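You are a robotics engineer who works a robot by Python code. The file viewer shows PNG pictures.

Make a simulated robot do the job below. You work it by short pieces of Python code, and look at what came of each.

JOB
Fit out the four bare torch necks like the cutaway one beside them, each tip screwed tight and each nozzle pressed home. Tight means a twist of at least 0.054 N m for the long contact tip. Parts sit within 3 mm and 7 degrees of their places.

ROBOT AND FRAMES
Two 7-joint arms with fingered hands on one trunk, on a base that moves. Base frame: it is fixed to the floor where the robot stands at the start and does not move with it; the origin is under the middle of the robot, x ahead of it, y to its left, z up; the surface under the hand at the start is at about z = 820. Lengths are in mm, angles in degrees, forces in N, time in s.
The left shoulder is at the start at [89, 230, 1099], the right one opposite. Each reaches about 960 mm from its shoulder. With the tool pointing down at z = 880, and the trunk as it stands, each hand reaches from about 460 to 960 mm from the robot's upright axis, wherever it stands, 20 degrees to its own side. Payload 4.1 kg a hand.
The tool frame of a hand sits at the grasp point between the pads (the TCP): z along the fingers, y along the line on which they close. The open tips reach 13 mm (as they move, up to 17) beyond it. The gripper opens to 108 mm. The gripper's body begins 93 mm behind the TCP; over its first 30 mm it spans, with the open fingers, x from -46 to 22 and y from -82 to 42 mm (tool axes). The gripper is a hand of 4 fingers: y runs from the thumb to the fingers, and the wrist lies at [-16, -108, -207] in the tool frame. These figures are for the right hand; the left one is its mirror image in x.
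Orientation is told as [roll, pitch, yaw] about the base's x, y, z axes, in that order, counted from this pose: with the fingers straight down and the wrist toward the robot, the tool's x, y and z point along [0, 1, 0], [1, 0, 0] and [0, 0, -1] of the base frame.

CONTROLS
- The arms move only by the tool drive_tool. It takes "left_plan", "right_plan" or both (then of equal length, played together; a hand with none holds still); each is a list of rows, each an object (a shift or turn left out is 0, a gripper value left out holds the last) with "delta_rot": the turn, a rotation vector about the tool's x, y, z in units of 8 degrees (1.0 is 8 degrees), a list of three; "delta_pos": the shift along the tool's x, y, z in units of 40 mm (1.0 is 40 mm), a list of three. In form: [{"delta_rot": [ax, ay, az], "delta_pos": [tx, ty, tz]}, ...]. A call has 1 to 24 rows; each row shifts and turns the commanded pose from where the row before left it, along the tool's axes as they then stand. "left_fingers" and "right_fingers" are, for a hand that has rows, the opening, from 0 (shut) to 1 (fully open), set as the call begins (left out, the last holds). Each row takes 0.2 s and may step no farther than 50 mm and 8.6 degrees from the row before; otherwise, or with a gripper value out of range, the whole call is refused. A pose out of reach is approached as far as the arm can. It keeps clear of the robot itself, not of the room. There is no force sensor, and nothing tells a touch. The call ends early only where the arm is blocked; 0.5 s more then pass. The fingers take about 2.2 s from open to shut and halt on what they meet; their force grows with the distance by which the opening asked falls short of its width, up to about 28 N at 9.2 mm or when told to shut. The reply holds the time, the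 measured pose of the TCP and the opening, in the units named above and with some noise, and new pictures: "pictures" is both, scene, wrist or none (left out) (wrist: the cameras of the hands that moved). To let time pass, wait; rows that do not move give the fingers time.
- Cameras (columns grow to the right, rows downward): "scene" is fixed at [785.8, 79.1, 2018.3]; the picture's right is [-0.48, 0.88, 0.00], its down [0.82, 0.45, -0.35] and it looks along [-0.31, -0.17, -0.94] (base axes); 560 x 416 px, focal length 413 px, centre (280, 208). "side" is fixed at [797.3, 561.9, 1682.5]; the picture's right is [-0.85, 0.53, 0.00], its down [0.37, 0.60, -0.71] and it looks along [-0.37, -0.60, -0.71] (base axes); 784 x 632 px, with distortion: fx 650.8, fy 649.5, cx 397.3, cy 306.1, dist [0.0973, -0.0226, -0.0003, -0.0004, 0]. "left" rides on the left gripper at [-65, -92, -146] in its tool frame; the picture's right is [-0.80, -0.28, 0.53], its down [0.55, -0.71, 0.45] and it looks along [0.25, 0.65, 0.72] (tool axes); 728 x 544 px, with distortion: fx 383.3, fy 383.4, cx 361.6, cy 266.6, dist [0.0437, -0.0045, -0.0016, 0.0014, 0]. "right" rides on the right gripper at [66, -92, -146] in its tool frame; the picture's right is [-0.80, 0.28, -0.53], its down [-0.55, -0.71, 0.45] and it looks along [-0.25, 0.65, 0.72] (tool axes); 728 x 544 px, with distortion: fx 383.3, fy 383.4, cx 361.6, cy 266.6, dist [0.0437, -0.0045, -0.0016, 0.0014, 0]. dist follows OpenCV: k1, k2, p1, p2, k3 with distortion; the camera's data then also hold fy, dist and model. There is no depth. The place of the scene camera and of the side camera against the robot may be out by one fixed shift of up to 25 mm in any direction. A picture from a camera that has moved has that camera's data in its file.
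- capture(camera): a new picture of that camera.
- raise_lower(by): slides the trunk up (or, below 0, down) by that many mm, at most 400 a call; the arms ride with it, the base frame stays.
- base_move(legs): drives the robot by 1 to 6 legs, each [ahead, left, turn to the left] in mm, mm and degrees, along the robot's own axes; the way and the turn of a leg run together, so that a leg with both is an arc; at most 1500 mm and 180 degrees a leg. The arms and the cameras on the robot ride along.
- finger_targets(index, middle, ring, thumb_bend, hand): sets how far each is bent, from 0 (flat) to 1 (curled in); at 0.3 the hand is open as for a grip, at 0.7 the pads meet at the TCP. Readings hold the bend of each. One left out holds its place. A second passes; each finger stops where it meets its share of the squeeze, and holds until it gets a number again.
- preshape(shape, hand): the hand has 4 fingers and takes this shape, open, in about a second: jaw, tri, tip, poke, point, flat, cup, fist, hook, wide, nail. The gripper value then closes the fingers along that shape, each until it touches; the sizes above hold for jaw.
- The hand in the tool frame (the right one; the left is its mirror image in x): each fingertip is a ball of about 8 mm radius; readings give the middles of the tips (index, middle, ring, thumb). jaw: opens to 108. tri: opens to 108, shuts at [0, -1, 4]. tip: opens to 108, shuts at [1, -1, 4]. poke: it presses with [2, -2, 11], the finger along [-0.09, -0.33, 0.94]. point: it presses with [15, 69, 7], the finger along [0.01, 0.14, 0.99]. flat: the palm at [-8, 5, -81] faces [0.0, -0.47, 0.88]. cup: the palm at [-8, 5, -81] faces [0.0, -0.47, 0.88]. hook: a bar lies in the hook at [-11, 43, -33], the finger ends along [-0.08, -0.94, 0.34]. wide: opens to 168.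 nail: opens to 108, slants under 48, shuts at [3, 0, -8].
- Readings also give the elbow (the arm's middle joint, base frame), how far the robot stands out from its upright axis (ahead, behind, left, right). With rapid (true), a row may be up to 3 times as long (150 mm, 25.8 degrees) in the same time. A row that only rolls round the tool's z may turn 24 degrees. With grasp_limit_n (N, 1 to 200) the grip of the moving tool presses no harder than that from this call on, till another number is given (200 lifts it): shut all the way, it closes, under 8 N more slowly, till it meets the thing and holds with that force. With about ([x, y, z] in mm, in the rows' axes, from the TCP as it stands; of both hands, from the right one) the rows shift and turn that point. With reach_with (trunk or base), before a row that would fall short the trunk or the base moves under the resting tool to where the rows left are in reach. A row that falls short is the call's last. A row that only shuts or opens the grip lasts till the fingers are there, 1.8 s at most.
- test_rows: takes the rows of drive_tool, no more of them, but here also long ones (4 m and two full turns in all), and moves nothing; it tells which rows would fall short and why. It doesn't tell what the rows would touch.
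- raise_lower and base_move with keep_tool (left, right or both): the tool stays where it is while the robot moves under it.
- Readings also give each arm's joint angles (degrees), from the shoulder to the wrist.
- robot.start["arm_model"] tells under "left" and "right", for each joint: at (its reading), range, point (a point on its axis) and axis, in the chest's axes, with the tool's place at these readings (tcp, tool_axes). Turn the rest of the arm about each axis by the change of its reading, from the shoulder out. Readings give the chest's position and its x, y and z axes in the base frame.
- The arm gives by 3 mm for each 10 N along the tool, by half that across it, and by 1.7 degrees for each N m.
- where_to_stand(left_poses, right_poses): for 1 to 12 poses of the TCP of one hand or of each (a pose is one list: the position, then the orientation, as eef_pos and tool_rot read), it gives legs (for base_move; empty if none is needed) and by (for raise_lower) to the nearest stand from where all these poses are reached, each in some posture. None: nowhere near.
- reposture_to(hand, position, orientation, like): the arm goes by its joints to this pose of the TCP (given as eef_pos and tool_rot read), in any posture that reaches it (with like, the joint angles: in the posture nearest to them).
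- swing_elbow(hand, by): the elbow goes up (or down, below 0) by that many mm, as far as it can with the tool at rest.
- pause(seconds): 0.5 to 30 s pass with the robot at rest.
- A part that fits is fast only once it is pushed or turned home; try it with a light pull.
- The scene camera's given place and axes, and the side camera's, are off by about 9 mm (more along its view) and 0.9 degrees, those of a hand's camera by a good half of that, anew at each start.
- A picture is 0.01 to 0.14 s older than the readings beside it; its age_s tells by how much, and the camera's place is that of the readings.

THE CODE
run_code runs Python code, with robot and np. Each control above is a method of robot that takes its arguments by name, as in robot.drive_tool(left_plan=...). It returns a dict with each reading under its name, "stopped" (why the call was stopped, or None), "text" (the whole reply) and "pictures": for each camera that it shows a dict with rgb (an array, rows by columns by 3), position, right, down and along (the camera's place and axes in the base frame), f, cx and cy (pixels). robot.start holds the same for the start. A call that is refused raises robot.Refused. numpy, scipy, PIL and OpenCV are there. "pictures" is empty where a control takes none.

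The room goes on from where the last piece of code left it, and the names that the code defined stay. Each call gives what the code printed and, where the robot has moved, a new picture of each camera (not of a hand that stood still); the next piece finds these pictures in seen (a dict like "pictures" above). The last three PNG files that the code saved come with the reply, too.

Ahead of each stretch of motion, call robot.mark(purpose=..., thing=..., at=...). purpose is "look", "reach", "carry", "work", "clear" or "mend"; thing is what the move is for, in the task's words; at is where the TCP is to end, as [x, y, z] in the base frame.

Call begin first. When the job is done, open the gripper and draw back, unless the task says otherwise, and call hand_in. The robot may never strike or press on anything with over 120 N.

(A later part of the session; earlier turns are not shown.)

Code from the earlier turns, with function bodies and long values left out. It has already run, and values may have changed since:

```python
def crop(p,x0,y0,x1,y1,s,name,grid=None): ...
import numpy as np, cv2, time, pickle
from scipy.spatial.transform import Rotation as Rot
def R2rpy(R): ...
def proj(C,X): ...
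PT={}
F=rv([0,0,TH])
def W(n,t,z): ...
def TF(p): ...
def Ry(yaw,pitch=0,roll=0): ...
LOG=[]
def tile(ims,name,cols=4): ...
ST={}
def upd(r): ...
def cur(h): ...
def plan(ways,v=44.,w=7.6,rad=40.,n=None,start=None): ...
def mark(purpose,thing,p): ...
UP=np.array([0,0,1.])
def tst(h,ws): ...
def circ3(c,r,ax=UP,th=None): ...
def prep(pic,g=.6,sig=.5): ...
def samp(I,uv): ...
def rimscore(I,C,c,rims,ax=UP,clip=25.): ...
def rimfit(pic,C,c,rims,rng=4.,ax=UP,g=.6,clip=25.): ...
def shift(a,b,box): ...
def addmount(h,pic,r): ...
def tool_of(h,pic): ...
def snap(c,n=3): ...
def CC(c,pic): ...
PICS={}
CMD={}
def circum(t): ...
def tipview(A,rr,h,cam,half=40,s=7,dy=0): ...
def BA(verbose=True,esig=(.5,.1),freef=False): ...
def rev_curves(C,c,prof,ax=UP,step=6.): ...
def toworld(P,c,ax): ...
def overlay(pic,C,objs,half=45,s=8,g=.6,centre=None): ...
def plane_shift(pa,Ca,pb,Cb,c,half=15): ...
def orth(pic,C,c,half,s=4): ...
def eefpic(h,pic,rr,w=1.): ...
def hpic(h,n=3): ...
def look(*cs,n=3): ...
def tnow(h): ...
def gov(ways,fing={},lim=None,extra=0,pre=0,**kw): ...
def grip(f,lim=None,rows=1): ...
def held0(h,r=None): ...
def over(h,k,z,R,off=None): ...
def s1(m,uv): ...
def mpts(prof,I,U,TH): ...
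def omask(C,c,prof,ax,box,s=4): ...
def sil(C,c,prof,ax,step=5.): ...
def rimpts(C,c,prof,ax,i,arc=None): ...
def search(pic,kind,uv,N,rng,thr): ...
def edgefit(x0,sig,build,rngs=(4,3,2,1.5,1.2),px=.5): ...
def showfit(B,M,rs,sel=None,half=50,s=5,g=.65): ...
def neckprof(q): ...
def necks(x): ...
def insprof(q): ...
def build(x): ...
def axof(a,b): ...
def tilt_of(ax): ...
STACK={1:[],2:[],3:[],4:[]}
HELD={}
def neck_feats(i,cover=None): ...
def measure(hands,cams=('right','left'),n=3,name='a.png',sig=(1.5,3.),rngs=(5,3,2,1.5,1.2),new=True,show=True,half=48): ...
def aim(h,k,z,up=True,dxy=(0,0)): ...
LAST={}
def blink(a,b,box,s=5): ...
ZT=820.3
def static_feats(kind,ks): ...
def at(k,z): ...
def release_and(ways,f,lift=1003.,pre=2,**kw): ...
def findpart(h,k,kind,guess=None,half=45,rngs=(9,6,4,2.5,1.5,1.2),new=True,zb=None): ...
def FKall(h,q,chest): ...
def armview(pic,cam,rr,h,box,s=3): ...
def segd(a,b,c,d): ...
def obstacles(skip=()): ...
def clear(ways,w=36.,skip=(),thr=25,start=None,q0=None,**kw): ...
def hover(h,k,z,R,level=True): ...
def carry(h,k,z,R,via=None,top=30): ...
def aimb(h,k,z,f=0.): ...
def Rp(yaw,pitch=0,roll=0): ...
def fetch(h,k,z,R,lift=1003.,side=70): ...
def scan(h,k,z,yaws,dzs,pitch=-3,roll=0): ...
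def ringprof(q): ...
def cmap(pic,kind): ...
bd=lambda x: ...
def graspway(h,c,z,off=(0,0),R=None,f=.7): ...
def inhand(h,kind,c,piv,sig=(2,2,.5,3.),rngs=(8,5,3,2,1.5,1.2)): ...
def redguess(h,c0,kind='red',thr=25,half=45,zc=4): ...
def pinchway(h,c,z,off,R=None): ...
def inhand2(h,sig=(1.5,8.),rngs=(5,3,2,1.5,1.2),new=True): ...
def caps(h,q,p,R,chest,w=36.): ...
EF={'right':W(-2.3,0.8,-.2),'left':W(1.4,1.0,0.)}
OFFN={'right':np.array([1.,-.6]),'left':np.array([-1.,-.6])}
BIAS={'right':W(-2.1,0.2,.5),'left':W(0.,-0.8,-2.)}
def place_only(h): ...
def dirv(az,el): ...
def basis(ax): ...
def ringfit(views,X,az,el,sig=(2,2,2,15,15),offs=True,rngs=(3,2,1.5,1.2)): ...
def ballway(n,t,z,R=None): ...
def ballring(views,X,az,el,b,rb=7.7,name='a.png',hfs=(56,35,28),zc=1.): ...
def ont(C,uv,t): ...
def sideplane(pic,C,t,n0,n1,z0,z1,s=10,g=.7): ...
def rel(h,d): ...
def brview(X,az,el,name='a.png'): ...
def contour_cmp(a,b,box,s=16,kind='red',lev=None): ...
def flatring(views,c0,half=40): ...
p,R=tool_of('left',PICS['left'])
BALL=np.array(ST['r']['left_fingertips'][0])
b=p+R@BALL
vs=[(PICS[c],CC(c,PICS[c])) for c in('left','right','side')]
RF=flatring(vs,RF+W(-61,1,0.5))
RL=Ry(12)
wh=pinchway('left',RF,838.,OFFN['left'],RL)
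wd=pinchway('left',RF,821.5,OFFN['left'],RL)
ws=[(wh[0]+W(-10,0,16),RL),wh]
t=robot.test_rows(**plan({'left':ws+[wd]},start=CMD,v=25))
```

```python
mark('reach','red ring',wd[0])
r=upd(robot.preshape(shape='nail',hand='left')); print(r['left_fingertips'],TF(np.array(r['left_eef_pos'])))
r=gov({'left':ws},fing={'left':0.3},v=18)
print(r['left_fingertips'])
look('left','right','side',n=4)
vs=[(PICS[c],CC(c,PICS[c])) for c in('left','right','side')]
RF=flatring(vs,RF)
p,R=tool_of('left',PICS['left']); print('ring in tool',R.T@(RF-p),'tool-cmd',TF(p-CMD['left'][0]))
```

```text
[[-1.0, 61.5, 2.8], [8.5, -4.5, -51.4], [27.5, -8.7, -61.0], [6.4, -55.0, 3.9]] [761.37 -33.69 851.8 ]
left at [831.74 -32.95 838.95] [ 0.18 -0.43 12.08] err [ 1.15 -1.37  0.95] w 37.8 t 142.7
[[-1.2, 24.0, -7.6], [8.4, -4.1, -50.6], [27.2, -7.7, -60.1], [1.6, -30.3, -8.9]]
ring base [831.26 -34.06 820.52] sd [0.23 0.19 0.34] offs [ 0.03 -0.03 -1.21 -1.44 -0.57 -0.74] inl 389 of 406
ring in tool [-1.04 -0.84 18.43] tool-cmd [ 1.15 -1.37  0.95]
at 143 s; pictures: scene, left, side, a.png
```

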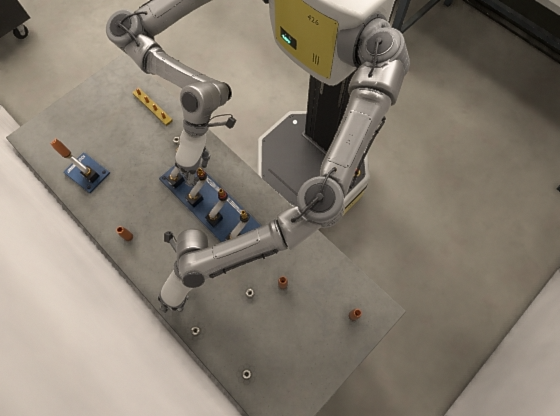

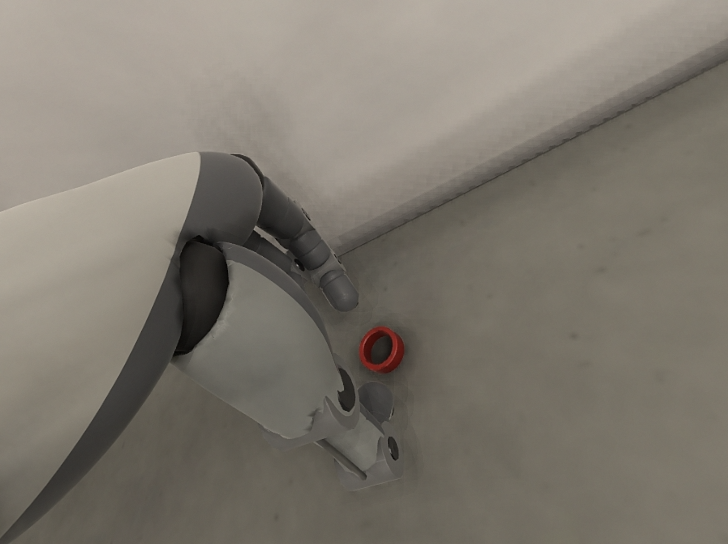

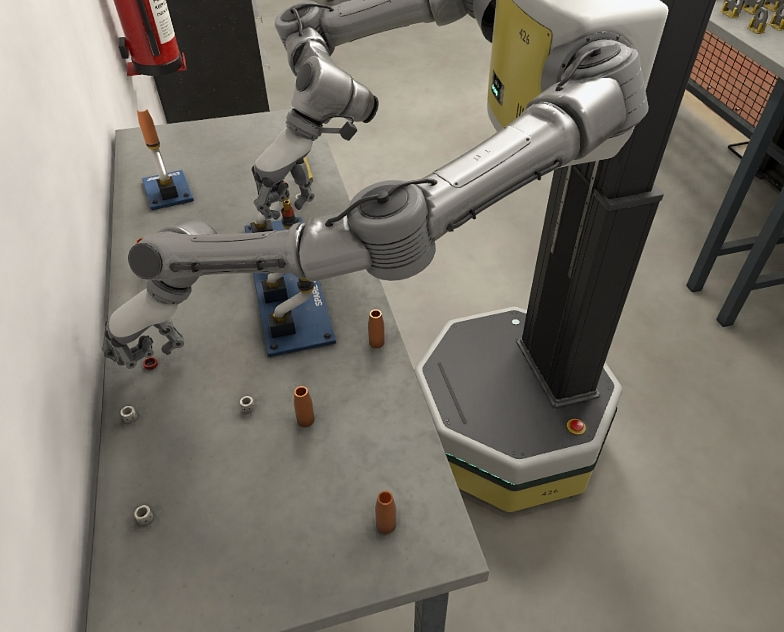

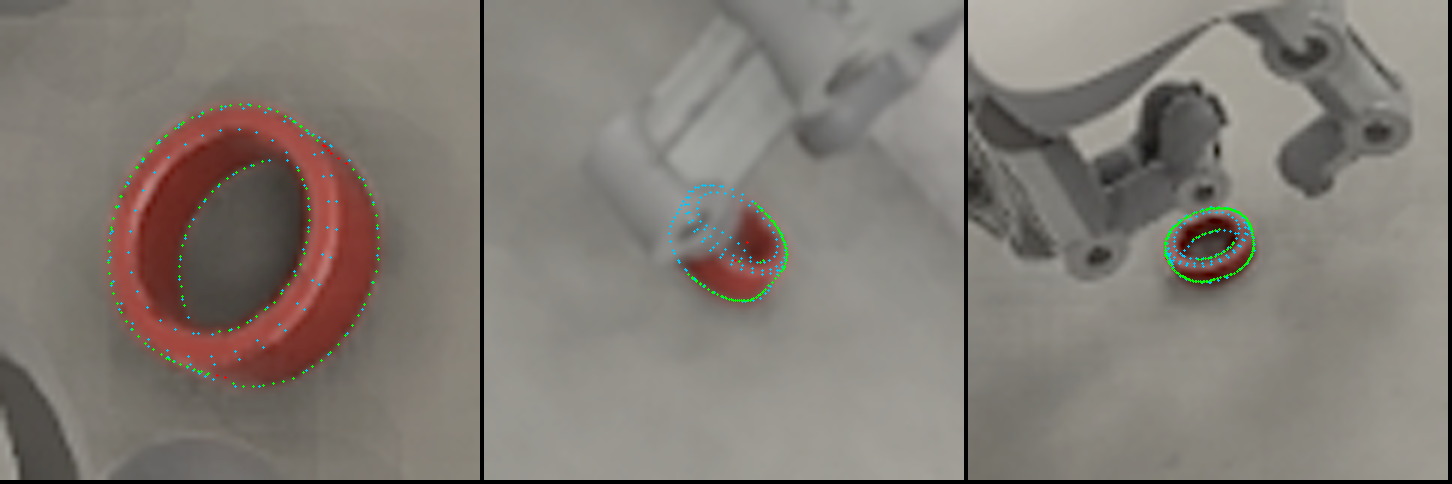

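```python
for h in('left','right'):
    last=None
    for L in LOG:
        if L.get(h+'_shape')=='nail':
            ft=L[h+'_fingertips']; row=(np.round(TF(np.array(L[h+'_eef_pos']))).tolist(),L[h+'_grip_width'])
            if row!=last and (L[h+'_grip_width']<34):
                if last is None or np.abs(np.array(row[0])-last[0]).max()>1 or abs(row[1]-last[1])>.15:
                    print(h,L['time_s'],TF(np.array(L[h+'_eef_pos'])),L[h+'_tool_rot'],L[h+'_grip_width'],ft[0],ft[3],L[h+'_bend'][0],L[h+'_bend'][3])
            last=row
```

```text
left 58.0 [652.52 355.41 852.8 ] [-0.2, -0.1, 13.3] 33.3 [-0.9, 22.2, -7.3] [0.6, -26.0, -8.3] 0.67 0.3
left 59.2 [652.8  349.55 822.  ] [-0.2, -0.1, 13.3] 33.4 [-0.4, 23.2, -8.1] [0.1, -24.5, -8.6] 0.66 0.3
left 61.1 [652.73 351.2  823.1 ] [-0.2, -0.1, 13.3] 18.0 [-2.5, 15.7, -7.6] [-1.4, -15.8, -8.6] 0.71 0.3
left 62.2 [654.09 351.18 831.4 ] [-0.2, -0.1, 13.3] 17.5 [-3.1, 15.0, -7.4] [-1.3, -14.9, -9.1] 0.72 0.31
left 68.4 [ 559.22 -130.87  987.5 ] [-4.0, -0.6, -36.7] 14.3 [-3.1, 15.0, -7.4] [-1.3, -14.9, -9.1] 0.71 0.3
left 70.1 [ 556.01 -133.07  971.7 ] [-7.6, -0.1, -36.7] 14.3 [-3.1, 15.0, -7.4] [-1.3, -14.9, -9.1] 0.71 0.3
left 72.4 [ 557.76 -133.7   949.1 ] [-6.7, -0.8, -36.8] 14.7 [-3.1, 15.0, -7.4] [-1.3, -14.9, -9.1] 0.72 0.3
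left 74.7 [ 557.76 -133.7   949.2 ] [-6.7, -0.8, -36.8] 32.2 [-0.5, 23.6, -8.8] [0.1, -23.3, -9.1] 0.66 0.29
left 79.1 [445.53 406.23 851.9 ] [-0.5, -0.3, 33.2] 32.3 [-0.5, 23.6, -8.8] [0.1, -23.3, -9.1] 0.66 0.29
left 80.1 [446.14 407.35 820.8 ] [-0.5, -0.3, 33.2] 32.3 [-0.5, 23.6, -8.8] [0.1, -23.3, -9.1] 0.66 0.29
left 81.2 [444.47 407.38 821.2 ] [-0.6, -0.4, 33.2] 32.5 [-1.2, 23.1, -7.4] [1.3, -25.4, -8.7] 0.66 0.3
left 83.6 [443.51 407.09 820.3 ] [-0.3, -0.3, 33.2] 20.6 [-2.5, 17.0, -7.5] [-1.0, -17.1, -8.9] 0.71 0.3
left 84.5 [442.9  407.02 830.3 ] [-0.3, -0.3, 33.1] 20.1 [-2.5, 17.0, -7.5] [-1.0, -17.1, -8.9] 0.71 0.3
left 88.6 [556.66 -41.74 983.6 ] [-1.4, -1.0, -36.4] 0.0 [-3.2, 7.7, -7.3] [-2.6, -4.7, -8.6] 0.74 0.28
left 121.4 [759.   -44.72 940.8 ] [0.0, -8.3, -1.6] 0.0 [-3.2, 7.7, -7.3] [-2.6, -4.7, -8.6] 0.74 0.28
right 58.0 [ 665.23 -460.96  851.  ] [0.1, 0.0, -6.5] 33.2 [0.8, 22.1, -7.9] [-1.2, -25.0, -9.1] 0.68 0.3
right 59.2 [ 662.67 -459.01  821.3 ] [0.1, 0.0, -6.5] 33.4 [1.2, 23.8, -8.3] [-0.1, -25.2, -8.2] 0.65 0.3
right 61.1 [ 663.97 -462.37  821.7 ] [0.1, 0.0, -6.5] 17.8 [3.3, 16.4, -8.1] [1.4, -15.9, -9.7] 0.71 0.3
right 62.2 [ 662.7 -461.6  831.1] [0.1, 0.0, -6.5] 17.1 [3.9, 15.1, -8.4] [1.4, -15.9, -9.7] 0.72 0.3
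right 68.4 [ 555.16 -314.35  987.6 ] [5.9, 11.1, 3.7] 16.0 [2.0, 15.4, -7.2] [0.9, -15.8, -10.0] 0.71 0.31
right 70.1 [ 555.97 -313.58  968.6 ] [6.3, 5.3, 3.9] 15.2 [2.8, 15.0, -7.5] [1.7, -15.7, -9.5] 0.72 0.3
right 72.4 [ 555.9  -316.52  949.5 ] [6.1, 8.4, 3.9] 14.5 [2.5, 15.4, -7.0] [1.7, -15.7, -9.5] 0.71 0.3
right 73.1 [ 555.75 -316.36  948.3 ] [6.1, 8.5, 3.9] 15.0 [2.6, 14.8, -6.8] [1.7, -15.7, -9.5] 0.71 0.3
right 74.7 [ 556.06 -316.69  948.1 ] [6.1, 8.5, 3.9] 33.1 [1.4, 24.2, -8.2] [0.5, -23.5, -9.1] 0.66 0.29
right 79.1 [ 474.95 -332.63  846.1 ] [0.0, 0.2, 28.5] 32.9 [1.4, 24.2, -8.2] [0.5, -23.5, -9.1] 0.66 0.3
right 80.1 [ 478.77 -333.9   822.2 ] [0.0, 0.2, 28.5] 32.9 [1.4, 24.2, -8.2] [0.5, -23.5, -9.1] 0.66 0.3
right 81.2 [ 476.9  -333.93  821.  ] [0.0, 0.1, 28.5] 32.9 [1.4, 24.2, -8.2] [0.5, -23.5, -9.1] 0.66 0.3
right 83.6 [ 477.47 -335.85  820.5 ] [0.0, -0.1, 28.5] 19.2 [2.1, 17.6, -7.1] [0.8, -15.6, -9.2] 0.71 0.3
right 84.5 [ 475.29 -336.59  830.8 ] [0.0, 0.3, 28.5] 19.0 [2.1, 17.6, -7.1] [0.8, -15.6, -9.2] 0.71 0.3
right 88.6 [ 555.55 -225.7   984.8 ] [0.9, 0.9, 3.4] 18.9 [2.1, 17.6, -7.1] [0.8, -15.6, -9.2] 0.71 0.3
right 106.2 [ 555.17 -228.31  963.8 ] [0.6, 0.7, 3.4] 18.9 [2.1, 17.6, -7.1] [0.8, -15.6, -9.2] 0.71 0.3
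right 110.2 [ 556.6  -224.66  947.3 ] [0.8, 0.3, 3.3] 18.6 [3.2, 16.0, -8.8] [0.8, -15.6, -9.2] 0.71 0.3
right 112.4 [ 557.45 -222.95  945.6 ] [0.8, 0.4, 3.5] 32.8 [0.5, 24.6, -7.8] [-0.4, -24.5, -9.0] 0.66 0.3
at 143 s; pictures: none, as the robot has not moved
```

```python
w=rel('left',(0,0,-16.6))
r=gov({'left':[w]},v=9)
print(r['left_fingertips'])
look('left','right','side',n=4)
vs=[(PICS[c],CC(c,PICS[c])) for c in('left','side')]
RF=flatring(vs,RF)
p,R=tool_of('left',PICS['left']); print('ring in tool',R.T@(RF-p),'tool-cmd',TF(p-CMD['left'][0]))
```

```text
left at [831.88 -32.44 822.06] [ 0.2  -0.47 12.05] err [ 1.28 -0.85  0.66] w 32.2 t 143.6
[[-1.2, 24.0, -7.6], [10.2, -3.6, -52.0], [27.2, -7.7, -60.1], [0.2, -23.9, -8.8]]
ring base [831.62 -32.93 820.88] sd [0.24 0.18 0.32] offs [-0.07 -0.01 -0.15 -1.08] inl 215 of 226
ring in tool [-0.43 -0.36  1.17] tool-cmd [ 1.28 -0.85  0.66]
at 144 s; pictures: scene, left, side, a.png
```

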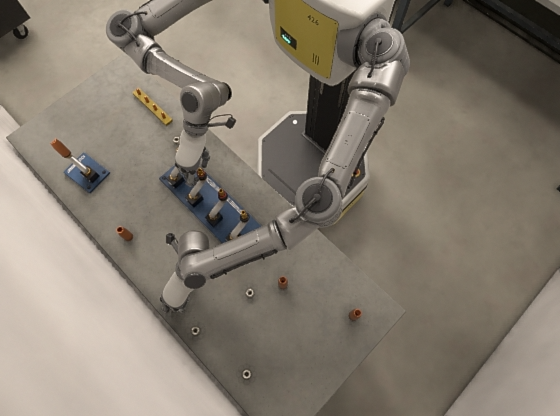

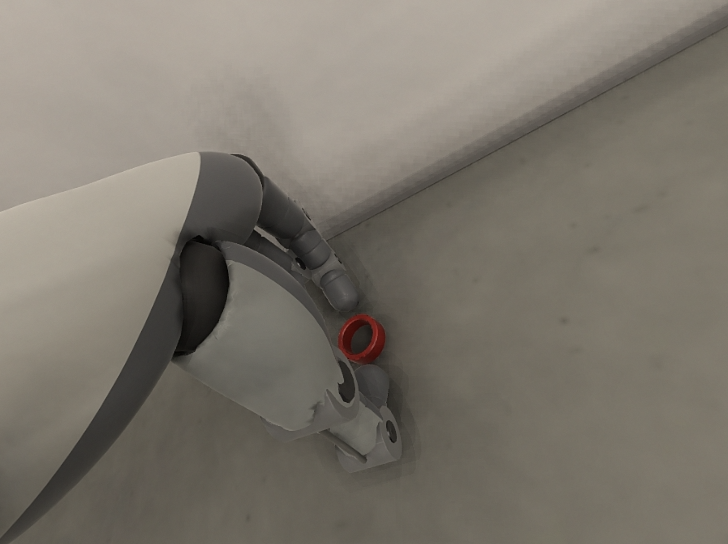

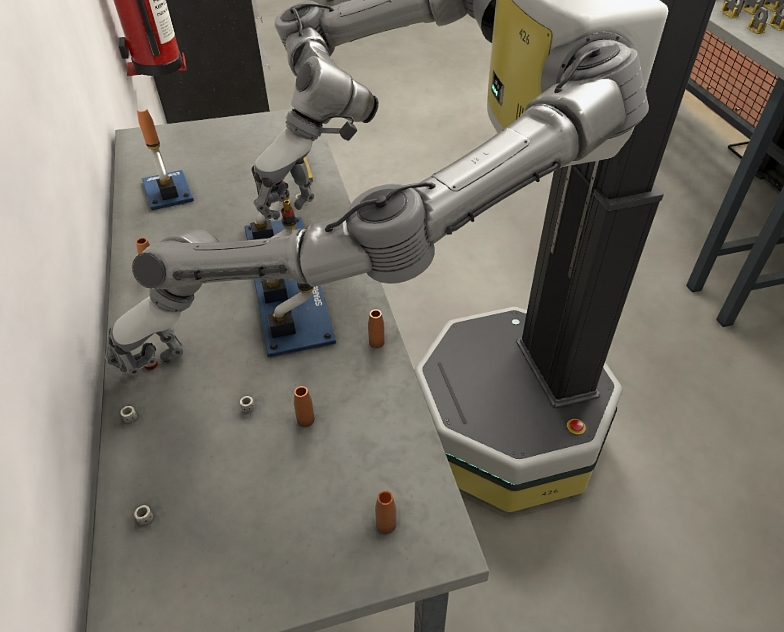

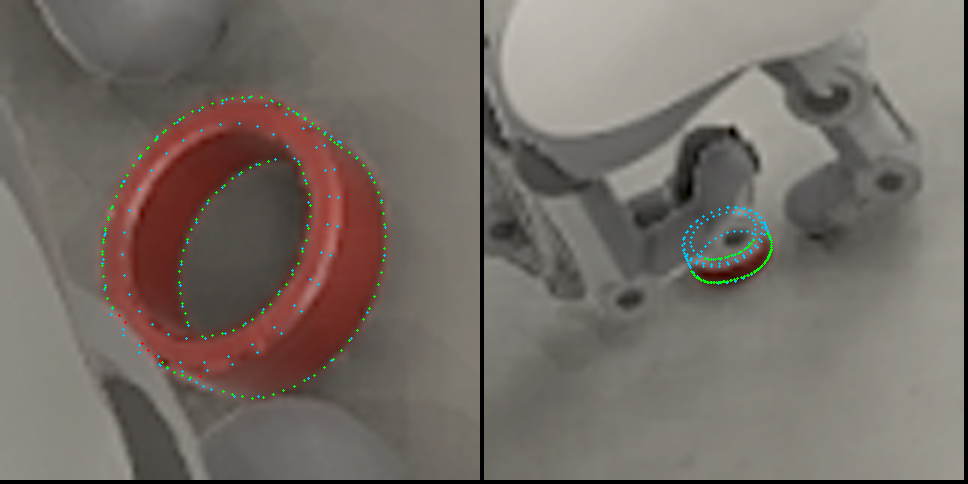

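```python
p0,Rr=CMD['left']
w=(p0+Rr@np.array([1.3,0,-0.7]),Rr)
r=gov({'left':[w]},fing={'left':0.0},lim=5,extra=7)
print(r['left_fingertips'])
mark('carry','red ring',PT['N4']+UP*-22)
r=gov({'left':[rel('left',(0,0,12))]},v=6)
print(r['left_fingertips'])
HELD['left']=dict(kind='R',c=np.array([-1.8,-.3,2.]),ax=np.array([0,0,-1.]),piv=4.)
inhand2('left')
```

```text
left at [831.79 -30.87 823.63] [ 0.18 -0.48 12.07] err [ 1.46 -0.55  1.53] w 16.3 t 145.5
[[-1.6, 15.1, -8.1], [9.4, -3.3, -60.3], [27.0, -6.5, -67.1], [-1.1, -16.5, -9.3]]
left at [831.22 -29.85 835.02] [ 0.18 -0.49 12.08] err [0.89 0.47 0.92] w 14.5 t 147.2
[[-3.0, 14.6, -7.9], [8.7, -3.4, -60.6], [26.7, -6.4, -68.8], [-0.9, -14.7, -8.9]]
left in hand [-1.98 -1.08  5.38] axis in tool (deg) [-3.61 -0.16] inl 85
at 147 s; pictures: scene, left, side
```

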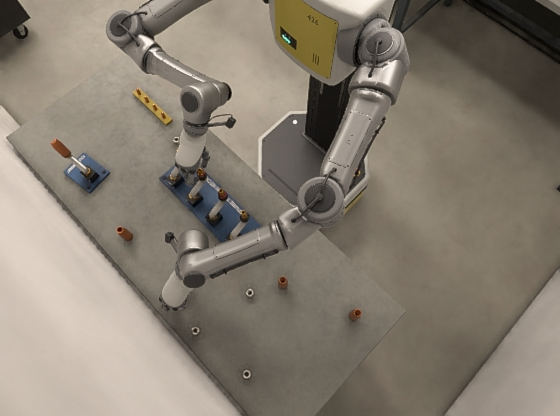

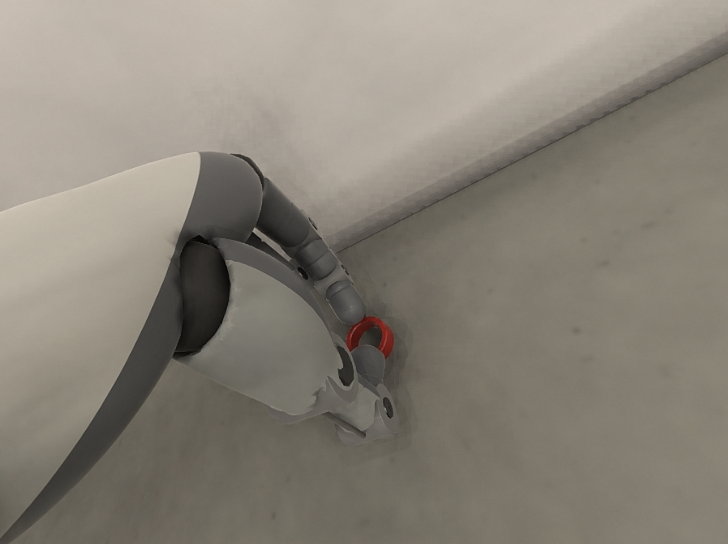

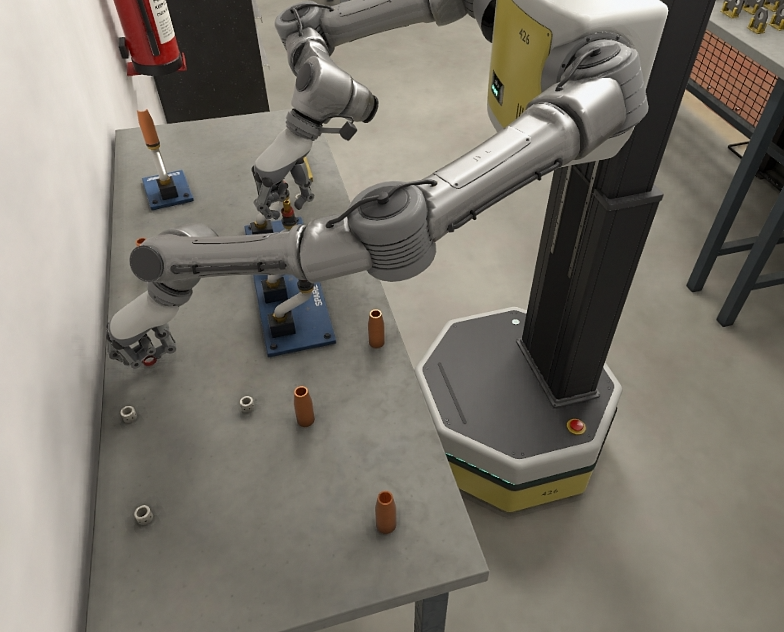

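```python
hv=hover('left',4,12,Ry(-20)); print(TF(hv[0]),R2rpy(F.T@hv[1]))
Rm=Rot.from_matrix([CMD['left'][1],hv[1]]).mean().as_matrix()
wl=[rel('left',(-15,0,45)),(W(690,-38,1008),Rm),(hv[0]+W(10,0,22),hv[1]),hv]
wr=[(CMD['right'][0]+UP*50,Ry(20))]
clear({'left':wl,'right':wr},v=22,w=30,skip=())
print(robot.test_rows(**plan({'left':wl,'right':wr},start=CMD,v=22))['text'])
```

```text
[558.3  -42.66 990.1 ] [ -3.61   0.16 -20.01]
19 rows; end q {'left': [73.0, 76.0, -70.0, 117.0, -109.0, 54.0, -134.0], 'right': [69.0, 38.0, -68.0, 128.0, 43.0, -90.0, 80.0]} near: {('left', 'idx1', 'wall'): (22, 0), ('left', 'idx2', 'wall'): (24, 0), ('right', 'thumb2', 'N2'): (24, 0), ('right', 'idx2', 'N2'): (20, 0), ('right', 'mid1', 'N2'): (13, 0), ('right', 'mid2', 'N2'): (6, 0), ('right', 'ring1', 'N2'): (22, 0), ('right', 'ring2', 'N2'): (19, 0), ('right', 'idx32', 'N2'): (7, 0), ('right', 'thumb32', 'N2'): (2, 3)}
every row is in reach
left fingertips at the last pose, as now bent (base frame): [[534.0, -210.0, 997.0], [529.0, -187.0, 1049.0], [537.0, -170.0, 1056.0], [511.0, -190.0, 998.0]]
right fingertips at the last pose, as now bent (base frame): [[495.0, -371.0, 1004.0], [467.0, -383.0, 1047.0], [465.0, -401.0, 1055.0], [447.0, -375.0, 1005.0]]
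at 147 s; pictures: scene, side
```

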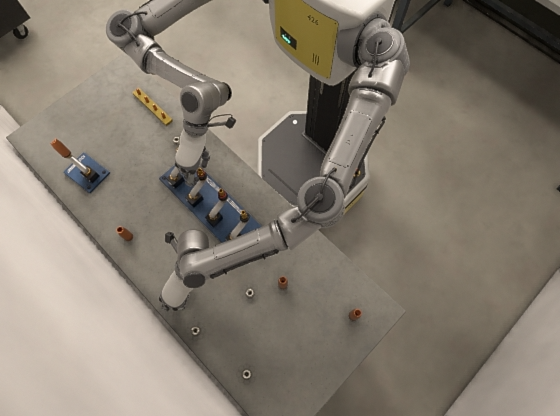

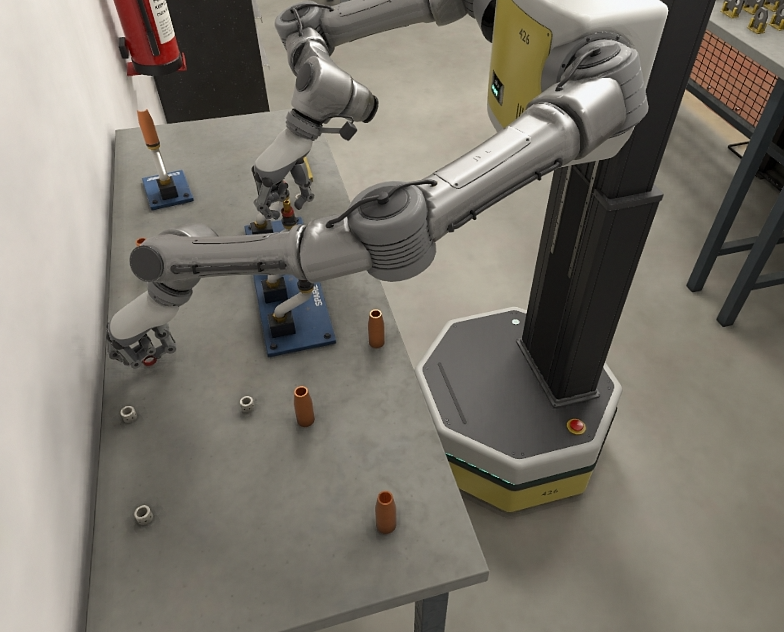

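```python
r=gov({'left':wl,'right':wr},v=22)
print(r['left_fingertips'])
measure(['left'])
```

```text
left at [559.76 -40.92 989.  ] [ -3.42  -0.2  -20.08] err [ 1.46  1.73 -1.1 ] w 13.6 t 151.5
right at [ 556.98 -225.32  995.79] [ 0.32  0.3  19.88] err [-1.71  0.19  1.29] w 32.8 t 151.5
[[-2.2, 14.3, -7.1], [9.4, -2.8, -58.1], [27.2, -7.3, -66.3], [-0.9, -14.7, -8.9]]
right cam fix [-0.95 -0.73 -0.75] [ 0.08 -0.1   0.04] sd [0.2  0.17 0.13] true-cmd [-2.38 -0.25  0.69]
left cam fix [-0.26 -0.7  -0.5 ] [-0.18 -0.06 -0.07] sd [0.24 0.14 0.18] true-cmd [ 1.38  0.45 -1.55]
static pts 580 med 0.17
left R vs N4 [ 1.76  1.08 11.85] tilt [3.46 3.12] moved in hand [-0.    0.38  0.59] [3.59 3.59] sd [0.06 0.04 0.07 0.36 0.31] pts [(0, 104), (0, 20), (0, 17), (1, 64), (1, 10), (1, 15)]
at 151 s; pictures: scene, right, left, side, a.png
```

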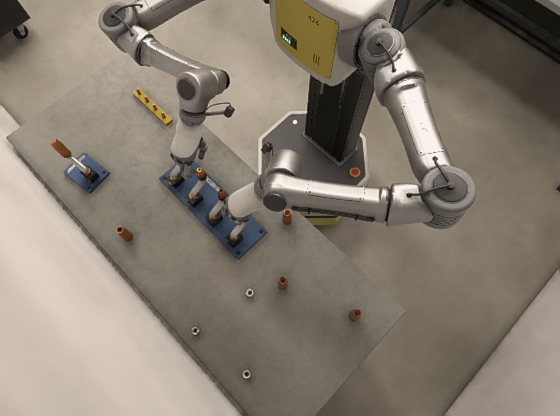

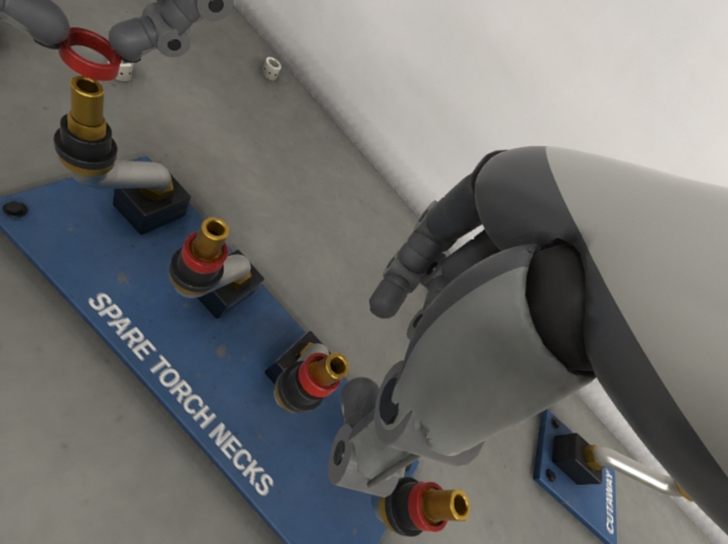

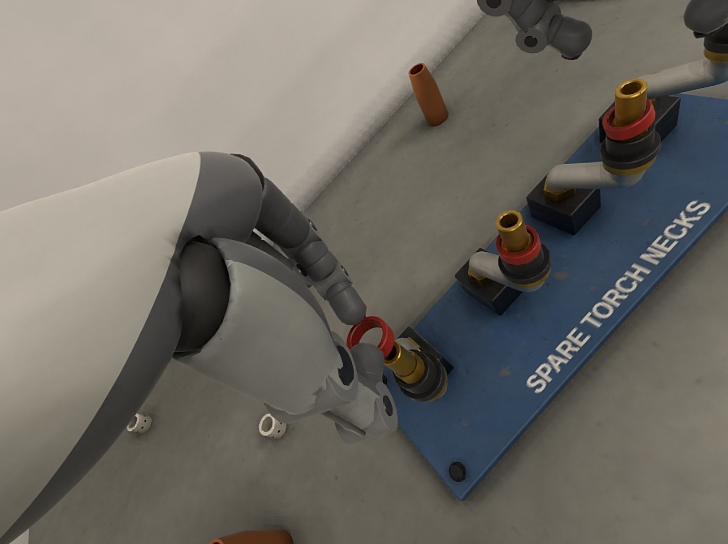

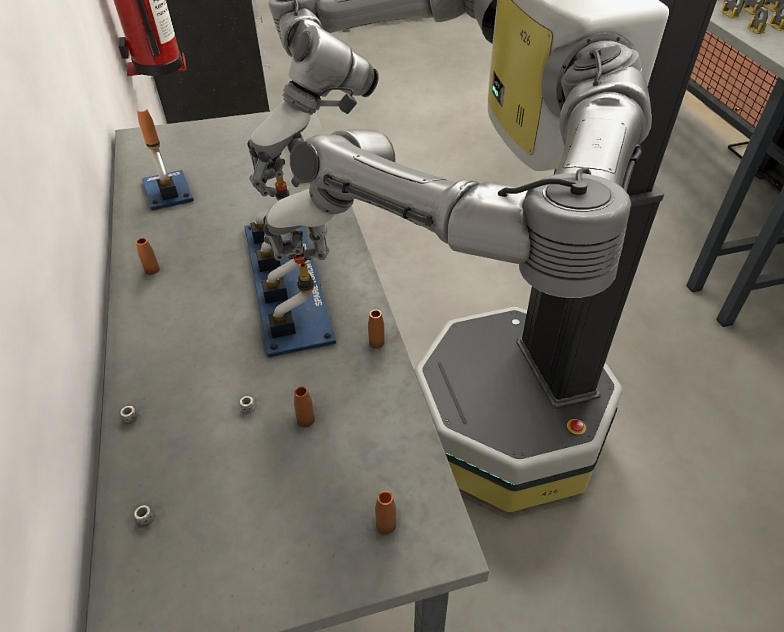

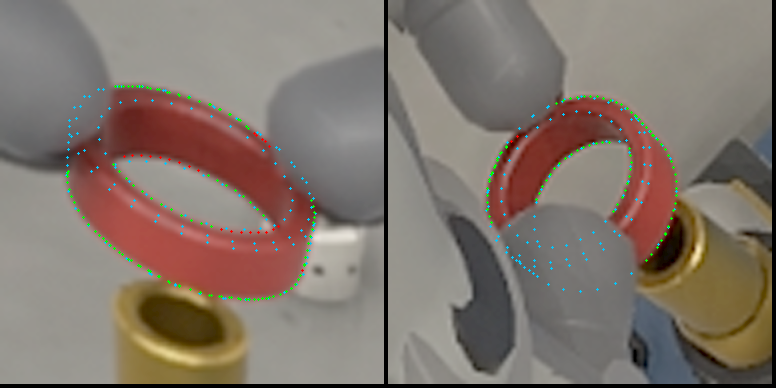

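```python
w1=aim('left',4,5); w2=aim('left',4,-14)
r=gov({'left':[w1,w2]},v=8,w=3,rad=3)
measure(['left'])
```

```text
left at [556.98 -43.4  962.68] [ -5.61  -4.21 -20.04] err [ 0.84 -0.11 -1.46] w 14.3 t 153.0
right cam fix [-0.99 -0.65 -0.66] [ 0.08 -0.09  0.01] sd [0.2  0.18 0.13] true-cmd [-2.05  0.05  0.84]
left cam fix [ 0.39 -0.62 -0.67] [-0.16 -0.03 -0.08] sd [0.21 0.12 0.17] true-cmd [ 1.33 -1.3  -2.09]
static pts 592 med 0.18
left R vs N4 [ -0.69  -1.65 -14.5 ] tilt [ 0.58 -0.25] moved in hand [-0.2  -0.5  -0.12] [ 0.54 -0.39] sd [0.07 0.04 0.11 0.63 0.58] pts [(0, 67), (0, 21), (1, 43), (1, 10)]
at 153 s; pictures: scene, left, side, a.png
```

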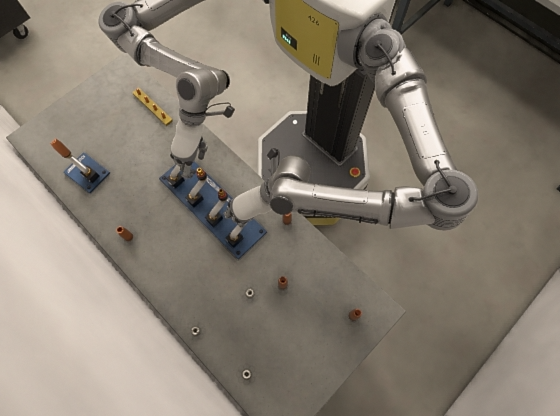

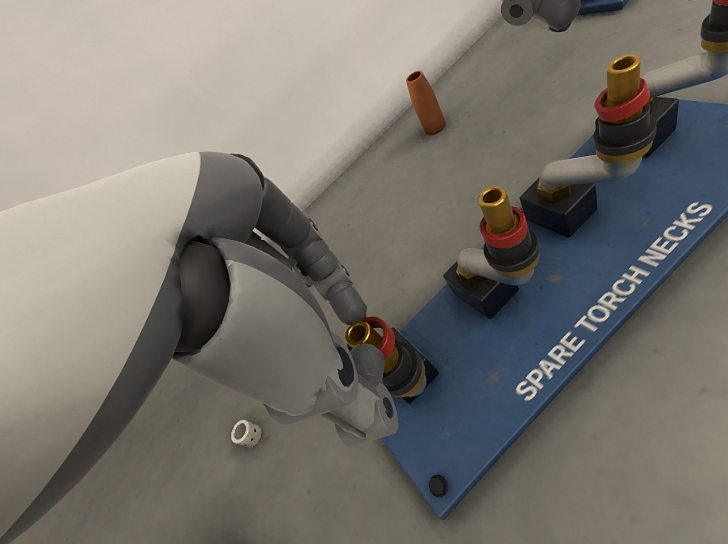

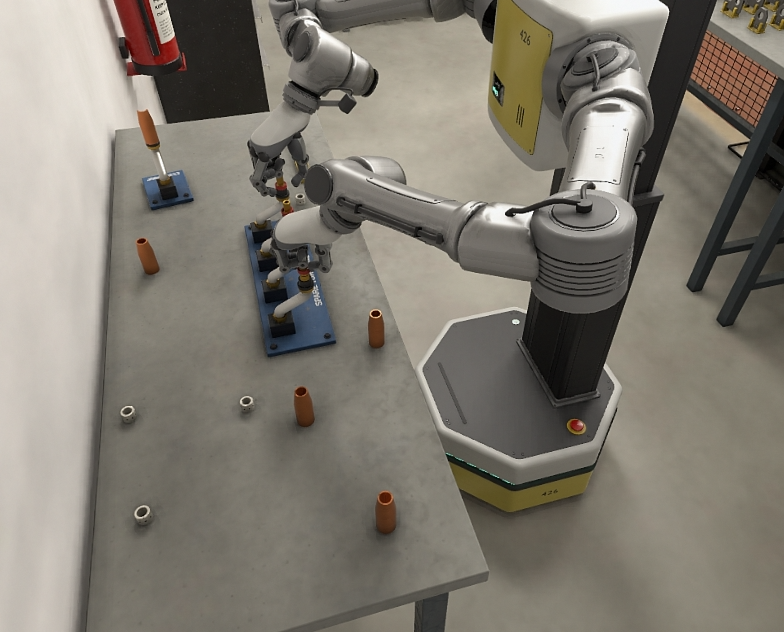

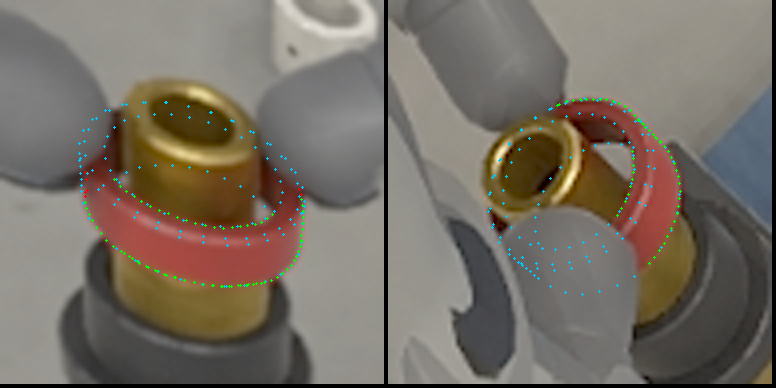

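```python
w2=aim('left',4,-19.5,up=False)
r=gov({'left':[aim('left',4,-15.5,up=False),w2]},v=3,w=3,rad=1)
measure(['left'])
```

```text
left at [557.07 -41.29 958.87] [ -5.6   -4.23 -20.06] err [ 0.23  0.35 -0.27] w 14.3 t 153.9
right cam fix [-0.91 -0.51 -0.67] [ 0.07 -0.08 -0.  ] sd [0.2  0.18 0.13] true-cmd [-2.09  0.11  0.89]
left cam fix [-0.09 -0.03 -0.25] [-0.18 -0.05 -0.  ] sd [0.2  0.11 0.17] true-cmd [ 0.28 -0.14 -0.44]
static pts 624 med 0.17
left R vs N4 [ -0.97   1.17 -17.84] tilt [ 1.19 -0.55] moved in hand [ 0.04  0.07 -0.01] [ 0.62 -0.26] sd [0.08 0.04 0.12 0.67 0.62] pts [(0, 65), (0, 21), (1, 39), (1, 9)]
at 154 s; pictures: scene, left, side, a.png
```

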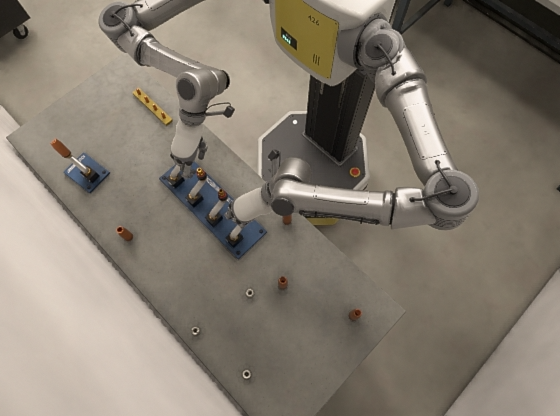

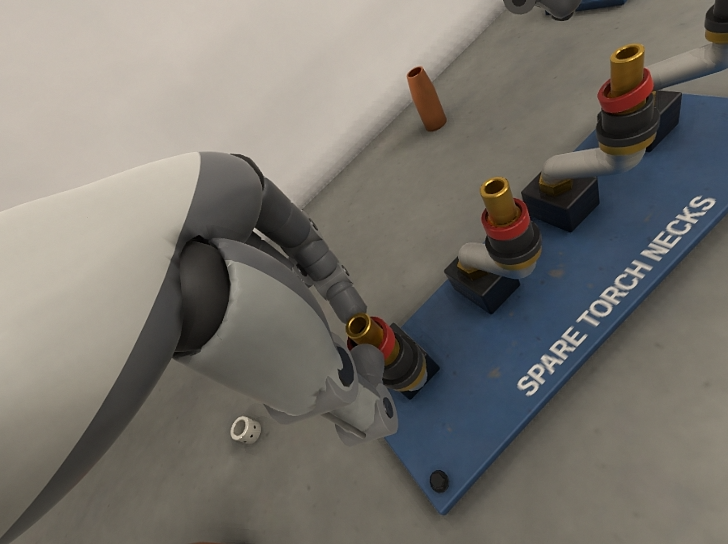

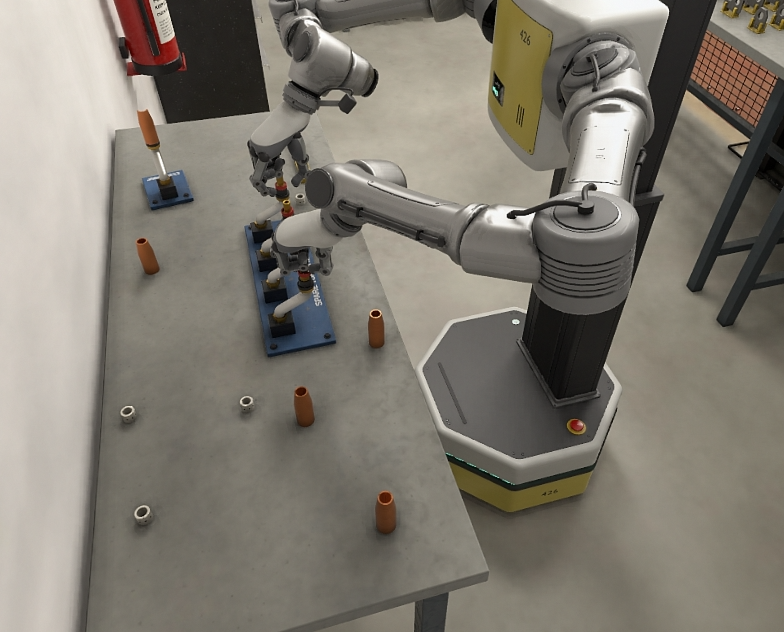

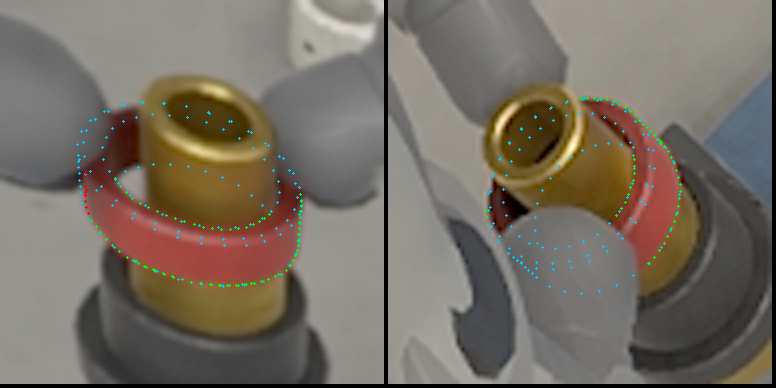

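```python
r=gov({'left':[aim('left',4,-19.3,up=False),aim('left',4,-23.3,up=False)]},v=2,w=3,rad=.5)
measure(['left'])
```

```text
left at [558.28 -42.54 951.88] [ -5.61  -4.38 -20.03] err [ 0.48  0.27 -1.8 ] w 14.3 t 155.1
right cam fix [-1.   -0.58 -0.62] [ 0.08 -0.08 -0.  ] sd [0.21 0.18 0.13] true-cmd [-2.08  0.08  0.87]
left cam fix [-0.25 -0.07  0.33] [-0.12  0.02 -0.05] sd [0.21 0.13 0.17] true-cmd [ 0.2  -0.21 -1.52]
static pts 611 med 0.17
left R vs N4 [ -0.18  -0.33 -24.65] tilt [-1.01  0.05] moved in hand [-0.25 -0.03  0.29] [-2.2   0.66] sd [0.08 0.04 0.12 0.61 0.65] pts [(0, 70), (0, 21), (1, 41), (1, 10)]
at 155 s; pictures: scene, left, side, a.png
```

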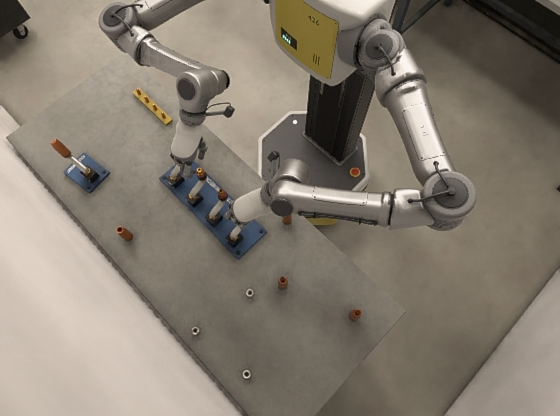

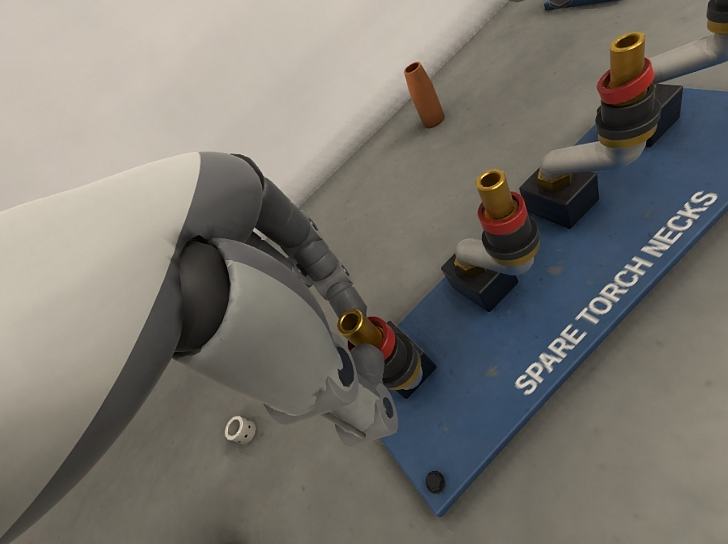

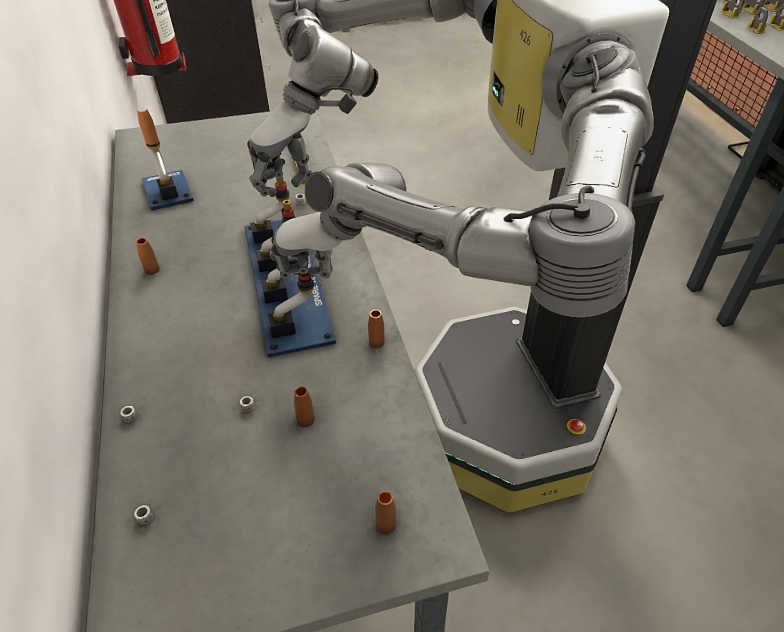

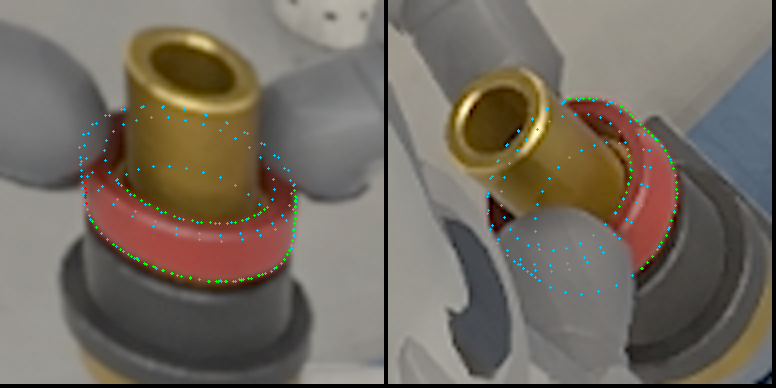

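```python
r=gov({'left':[aim('left',4,-27.7,up=False)]},v=2,w=3)
mark('clear','red ring',CMD['left'][0]+UP*60)
r=grip({'left':0.3})
measure(['left'],sig=(2.,5.))
```

```text
left at [557.55 -41.51 950.4 ] [ -5.63  -4.35 -20.05] err [-0.42  0.97 -0.22] w 14.4 t 155.7
left w 32.2 tips [[-0.8, 24.5, -6.9], [8.6, -3.8, -51.4], [27.2, -8.2, -59.7], [0.5, -23.9, -9.3]] circum (array([-28.66,  -0.47]), np.float64(37.41143121264271)) err [-0.39  1.02 -0.12] t 157.3 None
right cam fix [-0.93 -0.42 -0.7 ] [ 0.04 -0.07 -0.02] sd [0.2  0.19 0.14] true-cmd [-2.04  0.11  0.8 ]
left cam fix [ 0.53 -0.92 -0.99] [-0.13 -0.04 -0.01] sd [0.21 0.13 0.17] true-cmd [ 0.24 -0.25 -1.05]
static pts 624 med 0.17
left R vs N4 [  0.11   0.25 -28.56] tilt [ 0.01 -1.13] moved in hand [ 0.43 -0.14  1.29] [ 1.04 -1.15] sd [0.06 0.04 0.08 0.48 0.52] pts [(0, 91), (0, 20), (1, 63), (1, 21)]
at 157 s; pictures: scene, left, side, a.png
```

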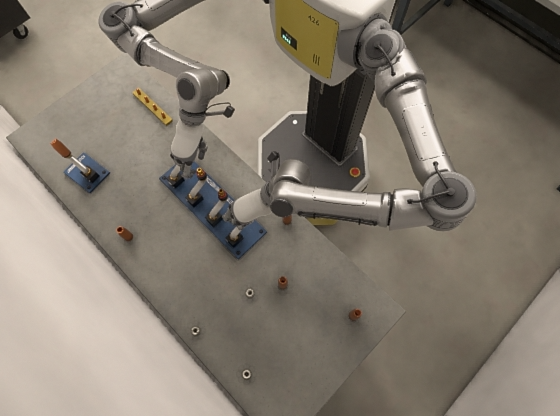

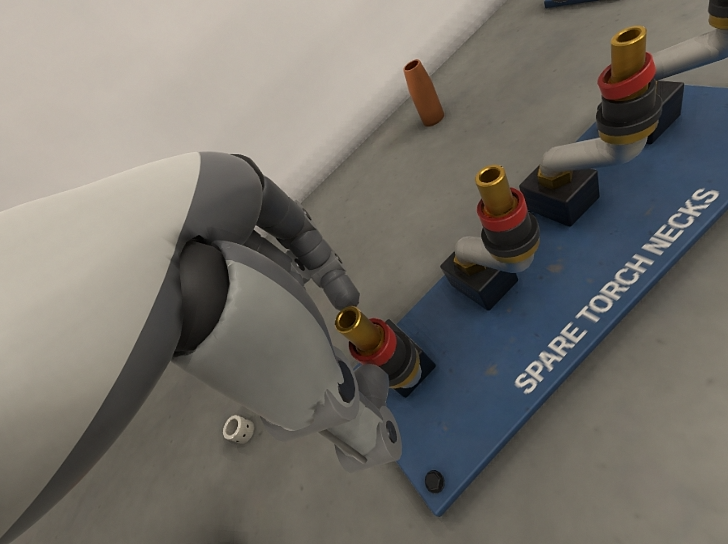

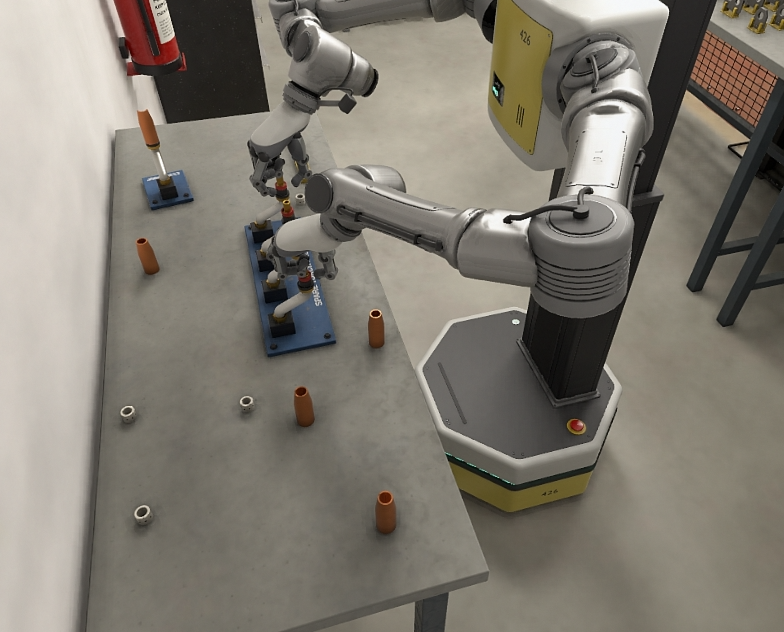

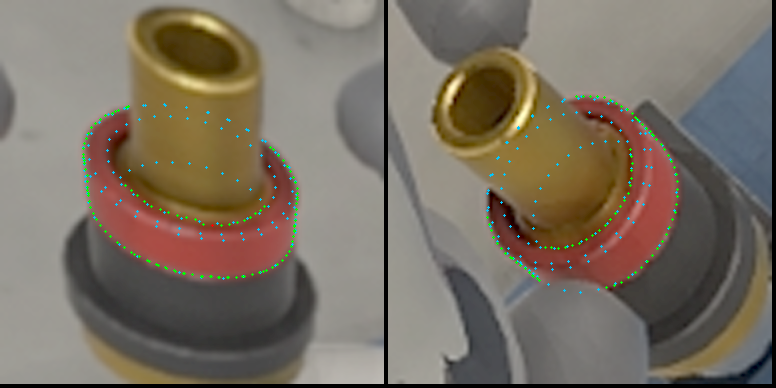

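```python
STACK[4].append(('R',W(0.1,0.25,-28.3),UP)); HELD.pop('left',None)
BIAS['left']=W(0.25,-0.2,-1.0); BIAS['right']=W(-2.05,0.1,0.8)
print({k:[(s[0],TF(s[1])) for s in v] for k,v in STACK.items()})
look('side','scene',n=6)
Cs=LAST['Cs']; P=LAST['P']
def difprof(ro,ri,h,ch=.5): return [(ri,0),(ro-ch,0),(ro,ch),(ro,h-ch),(ro-ch,h),(ri,h)]
ims=[]
for k,c in(('D2','left'),('D3','right'),('D1','left'),('D4','left')):
    uv=proj(Cs[c],at(k,ZT+9)); print(k,c,uv)
    if 0<uv[0]<728 and 0<uv[1]<544:
        ims.append(overlay(P[c],Cs[c],[(at(k,ZT),difprof(10.3,6.7,18),UP)],half=28,s=10,g=.8))
        x0,y0=np.round(uv).astype(int)-28; ims.append(crop(P[c],x0,y0,x0+56,y0+56,10,None))
tile(ims,'a.png',2)
ims=[]
for k in('D1','D2','D3','D4'):
    for c in('side','scene'):
        ims.append(overlay(PICS[c],CC(c,PICS[c]),[(at(k,ZT),difprof(10.3,6.7,18),UP)],half=16,s=10,g=.8))
tile(ims,'b.png',4)
```

```text
{1: [('I', array([  0. ,   0. , -45.5])), ('R', array([  0. ,   0. , -27.9]))], 2: [('I', array([  0. ,   0. , -45.5])), ('R', array([ -0.08,  -0.23, -24.62]))], 3: [('I', array([  0. ,   0. , -45.5])), ('R', array([  0. ,   0. , -27.9]))], 4: [('I', array([  0. ,   0. , -45.5])), ('R', array([  0.1 ,   0.25, -28.3 ]))]}
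D2 left [238.41 428.35]
D3 right [270.53  68.48]
D1 left [920.68  27.02]
D4 left [101.27 425.82]
at 157 s; pictures: a.png, b.png
```

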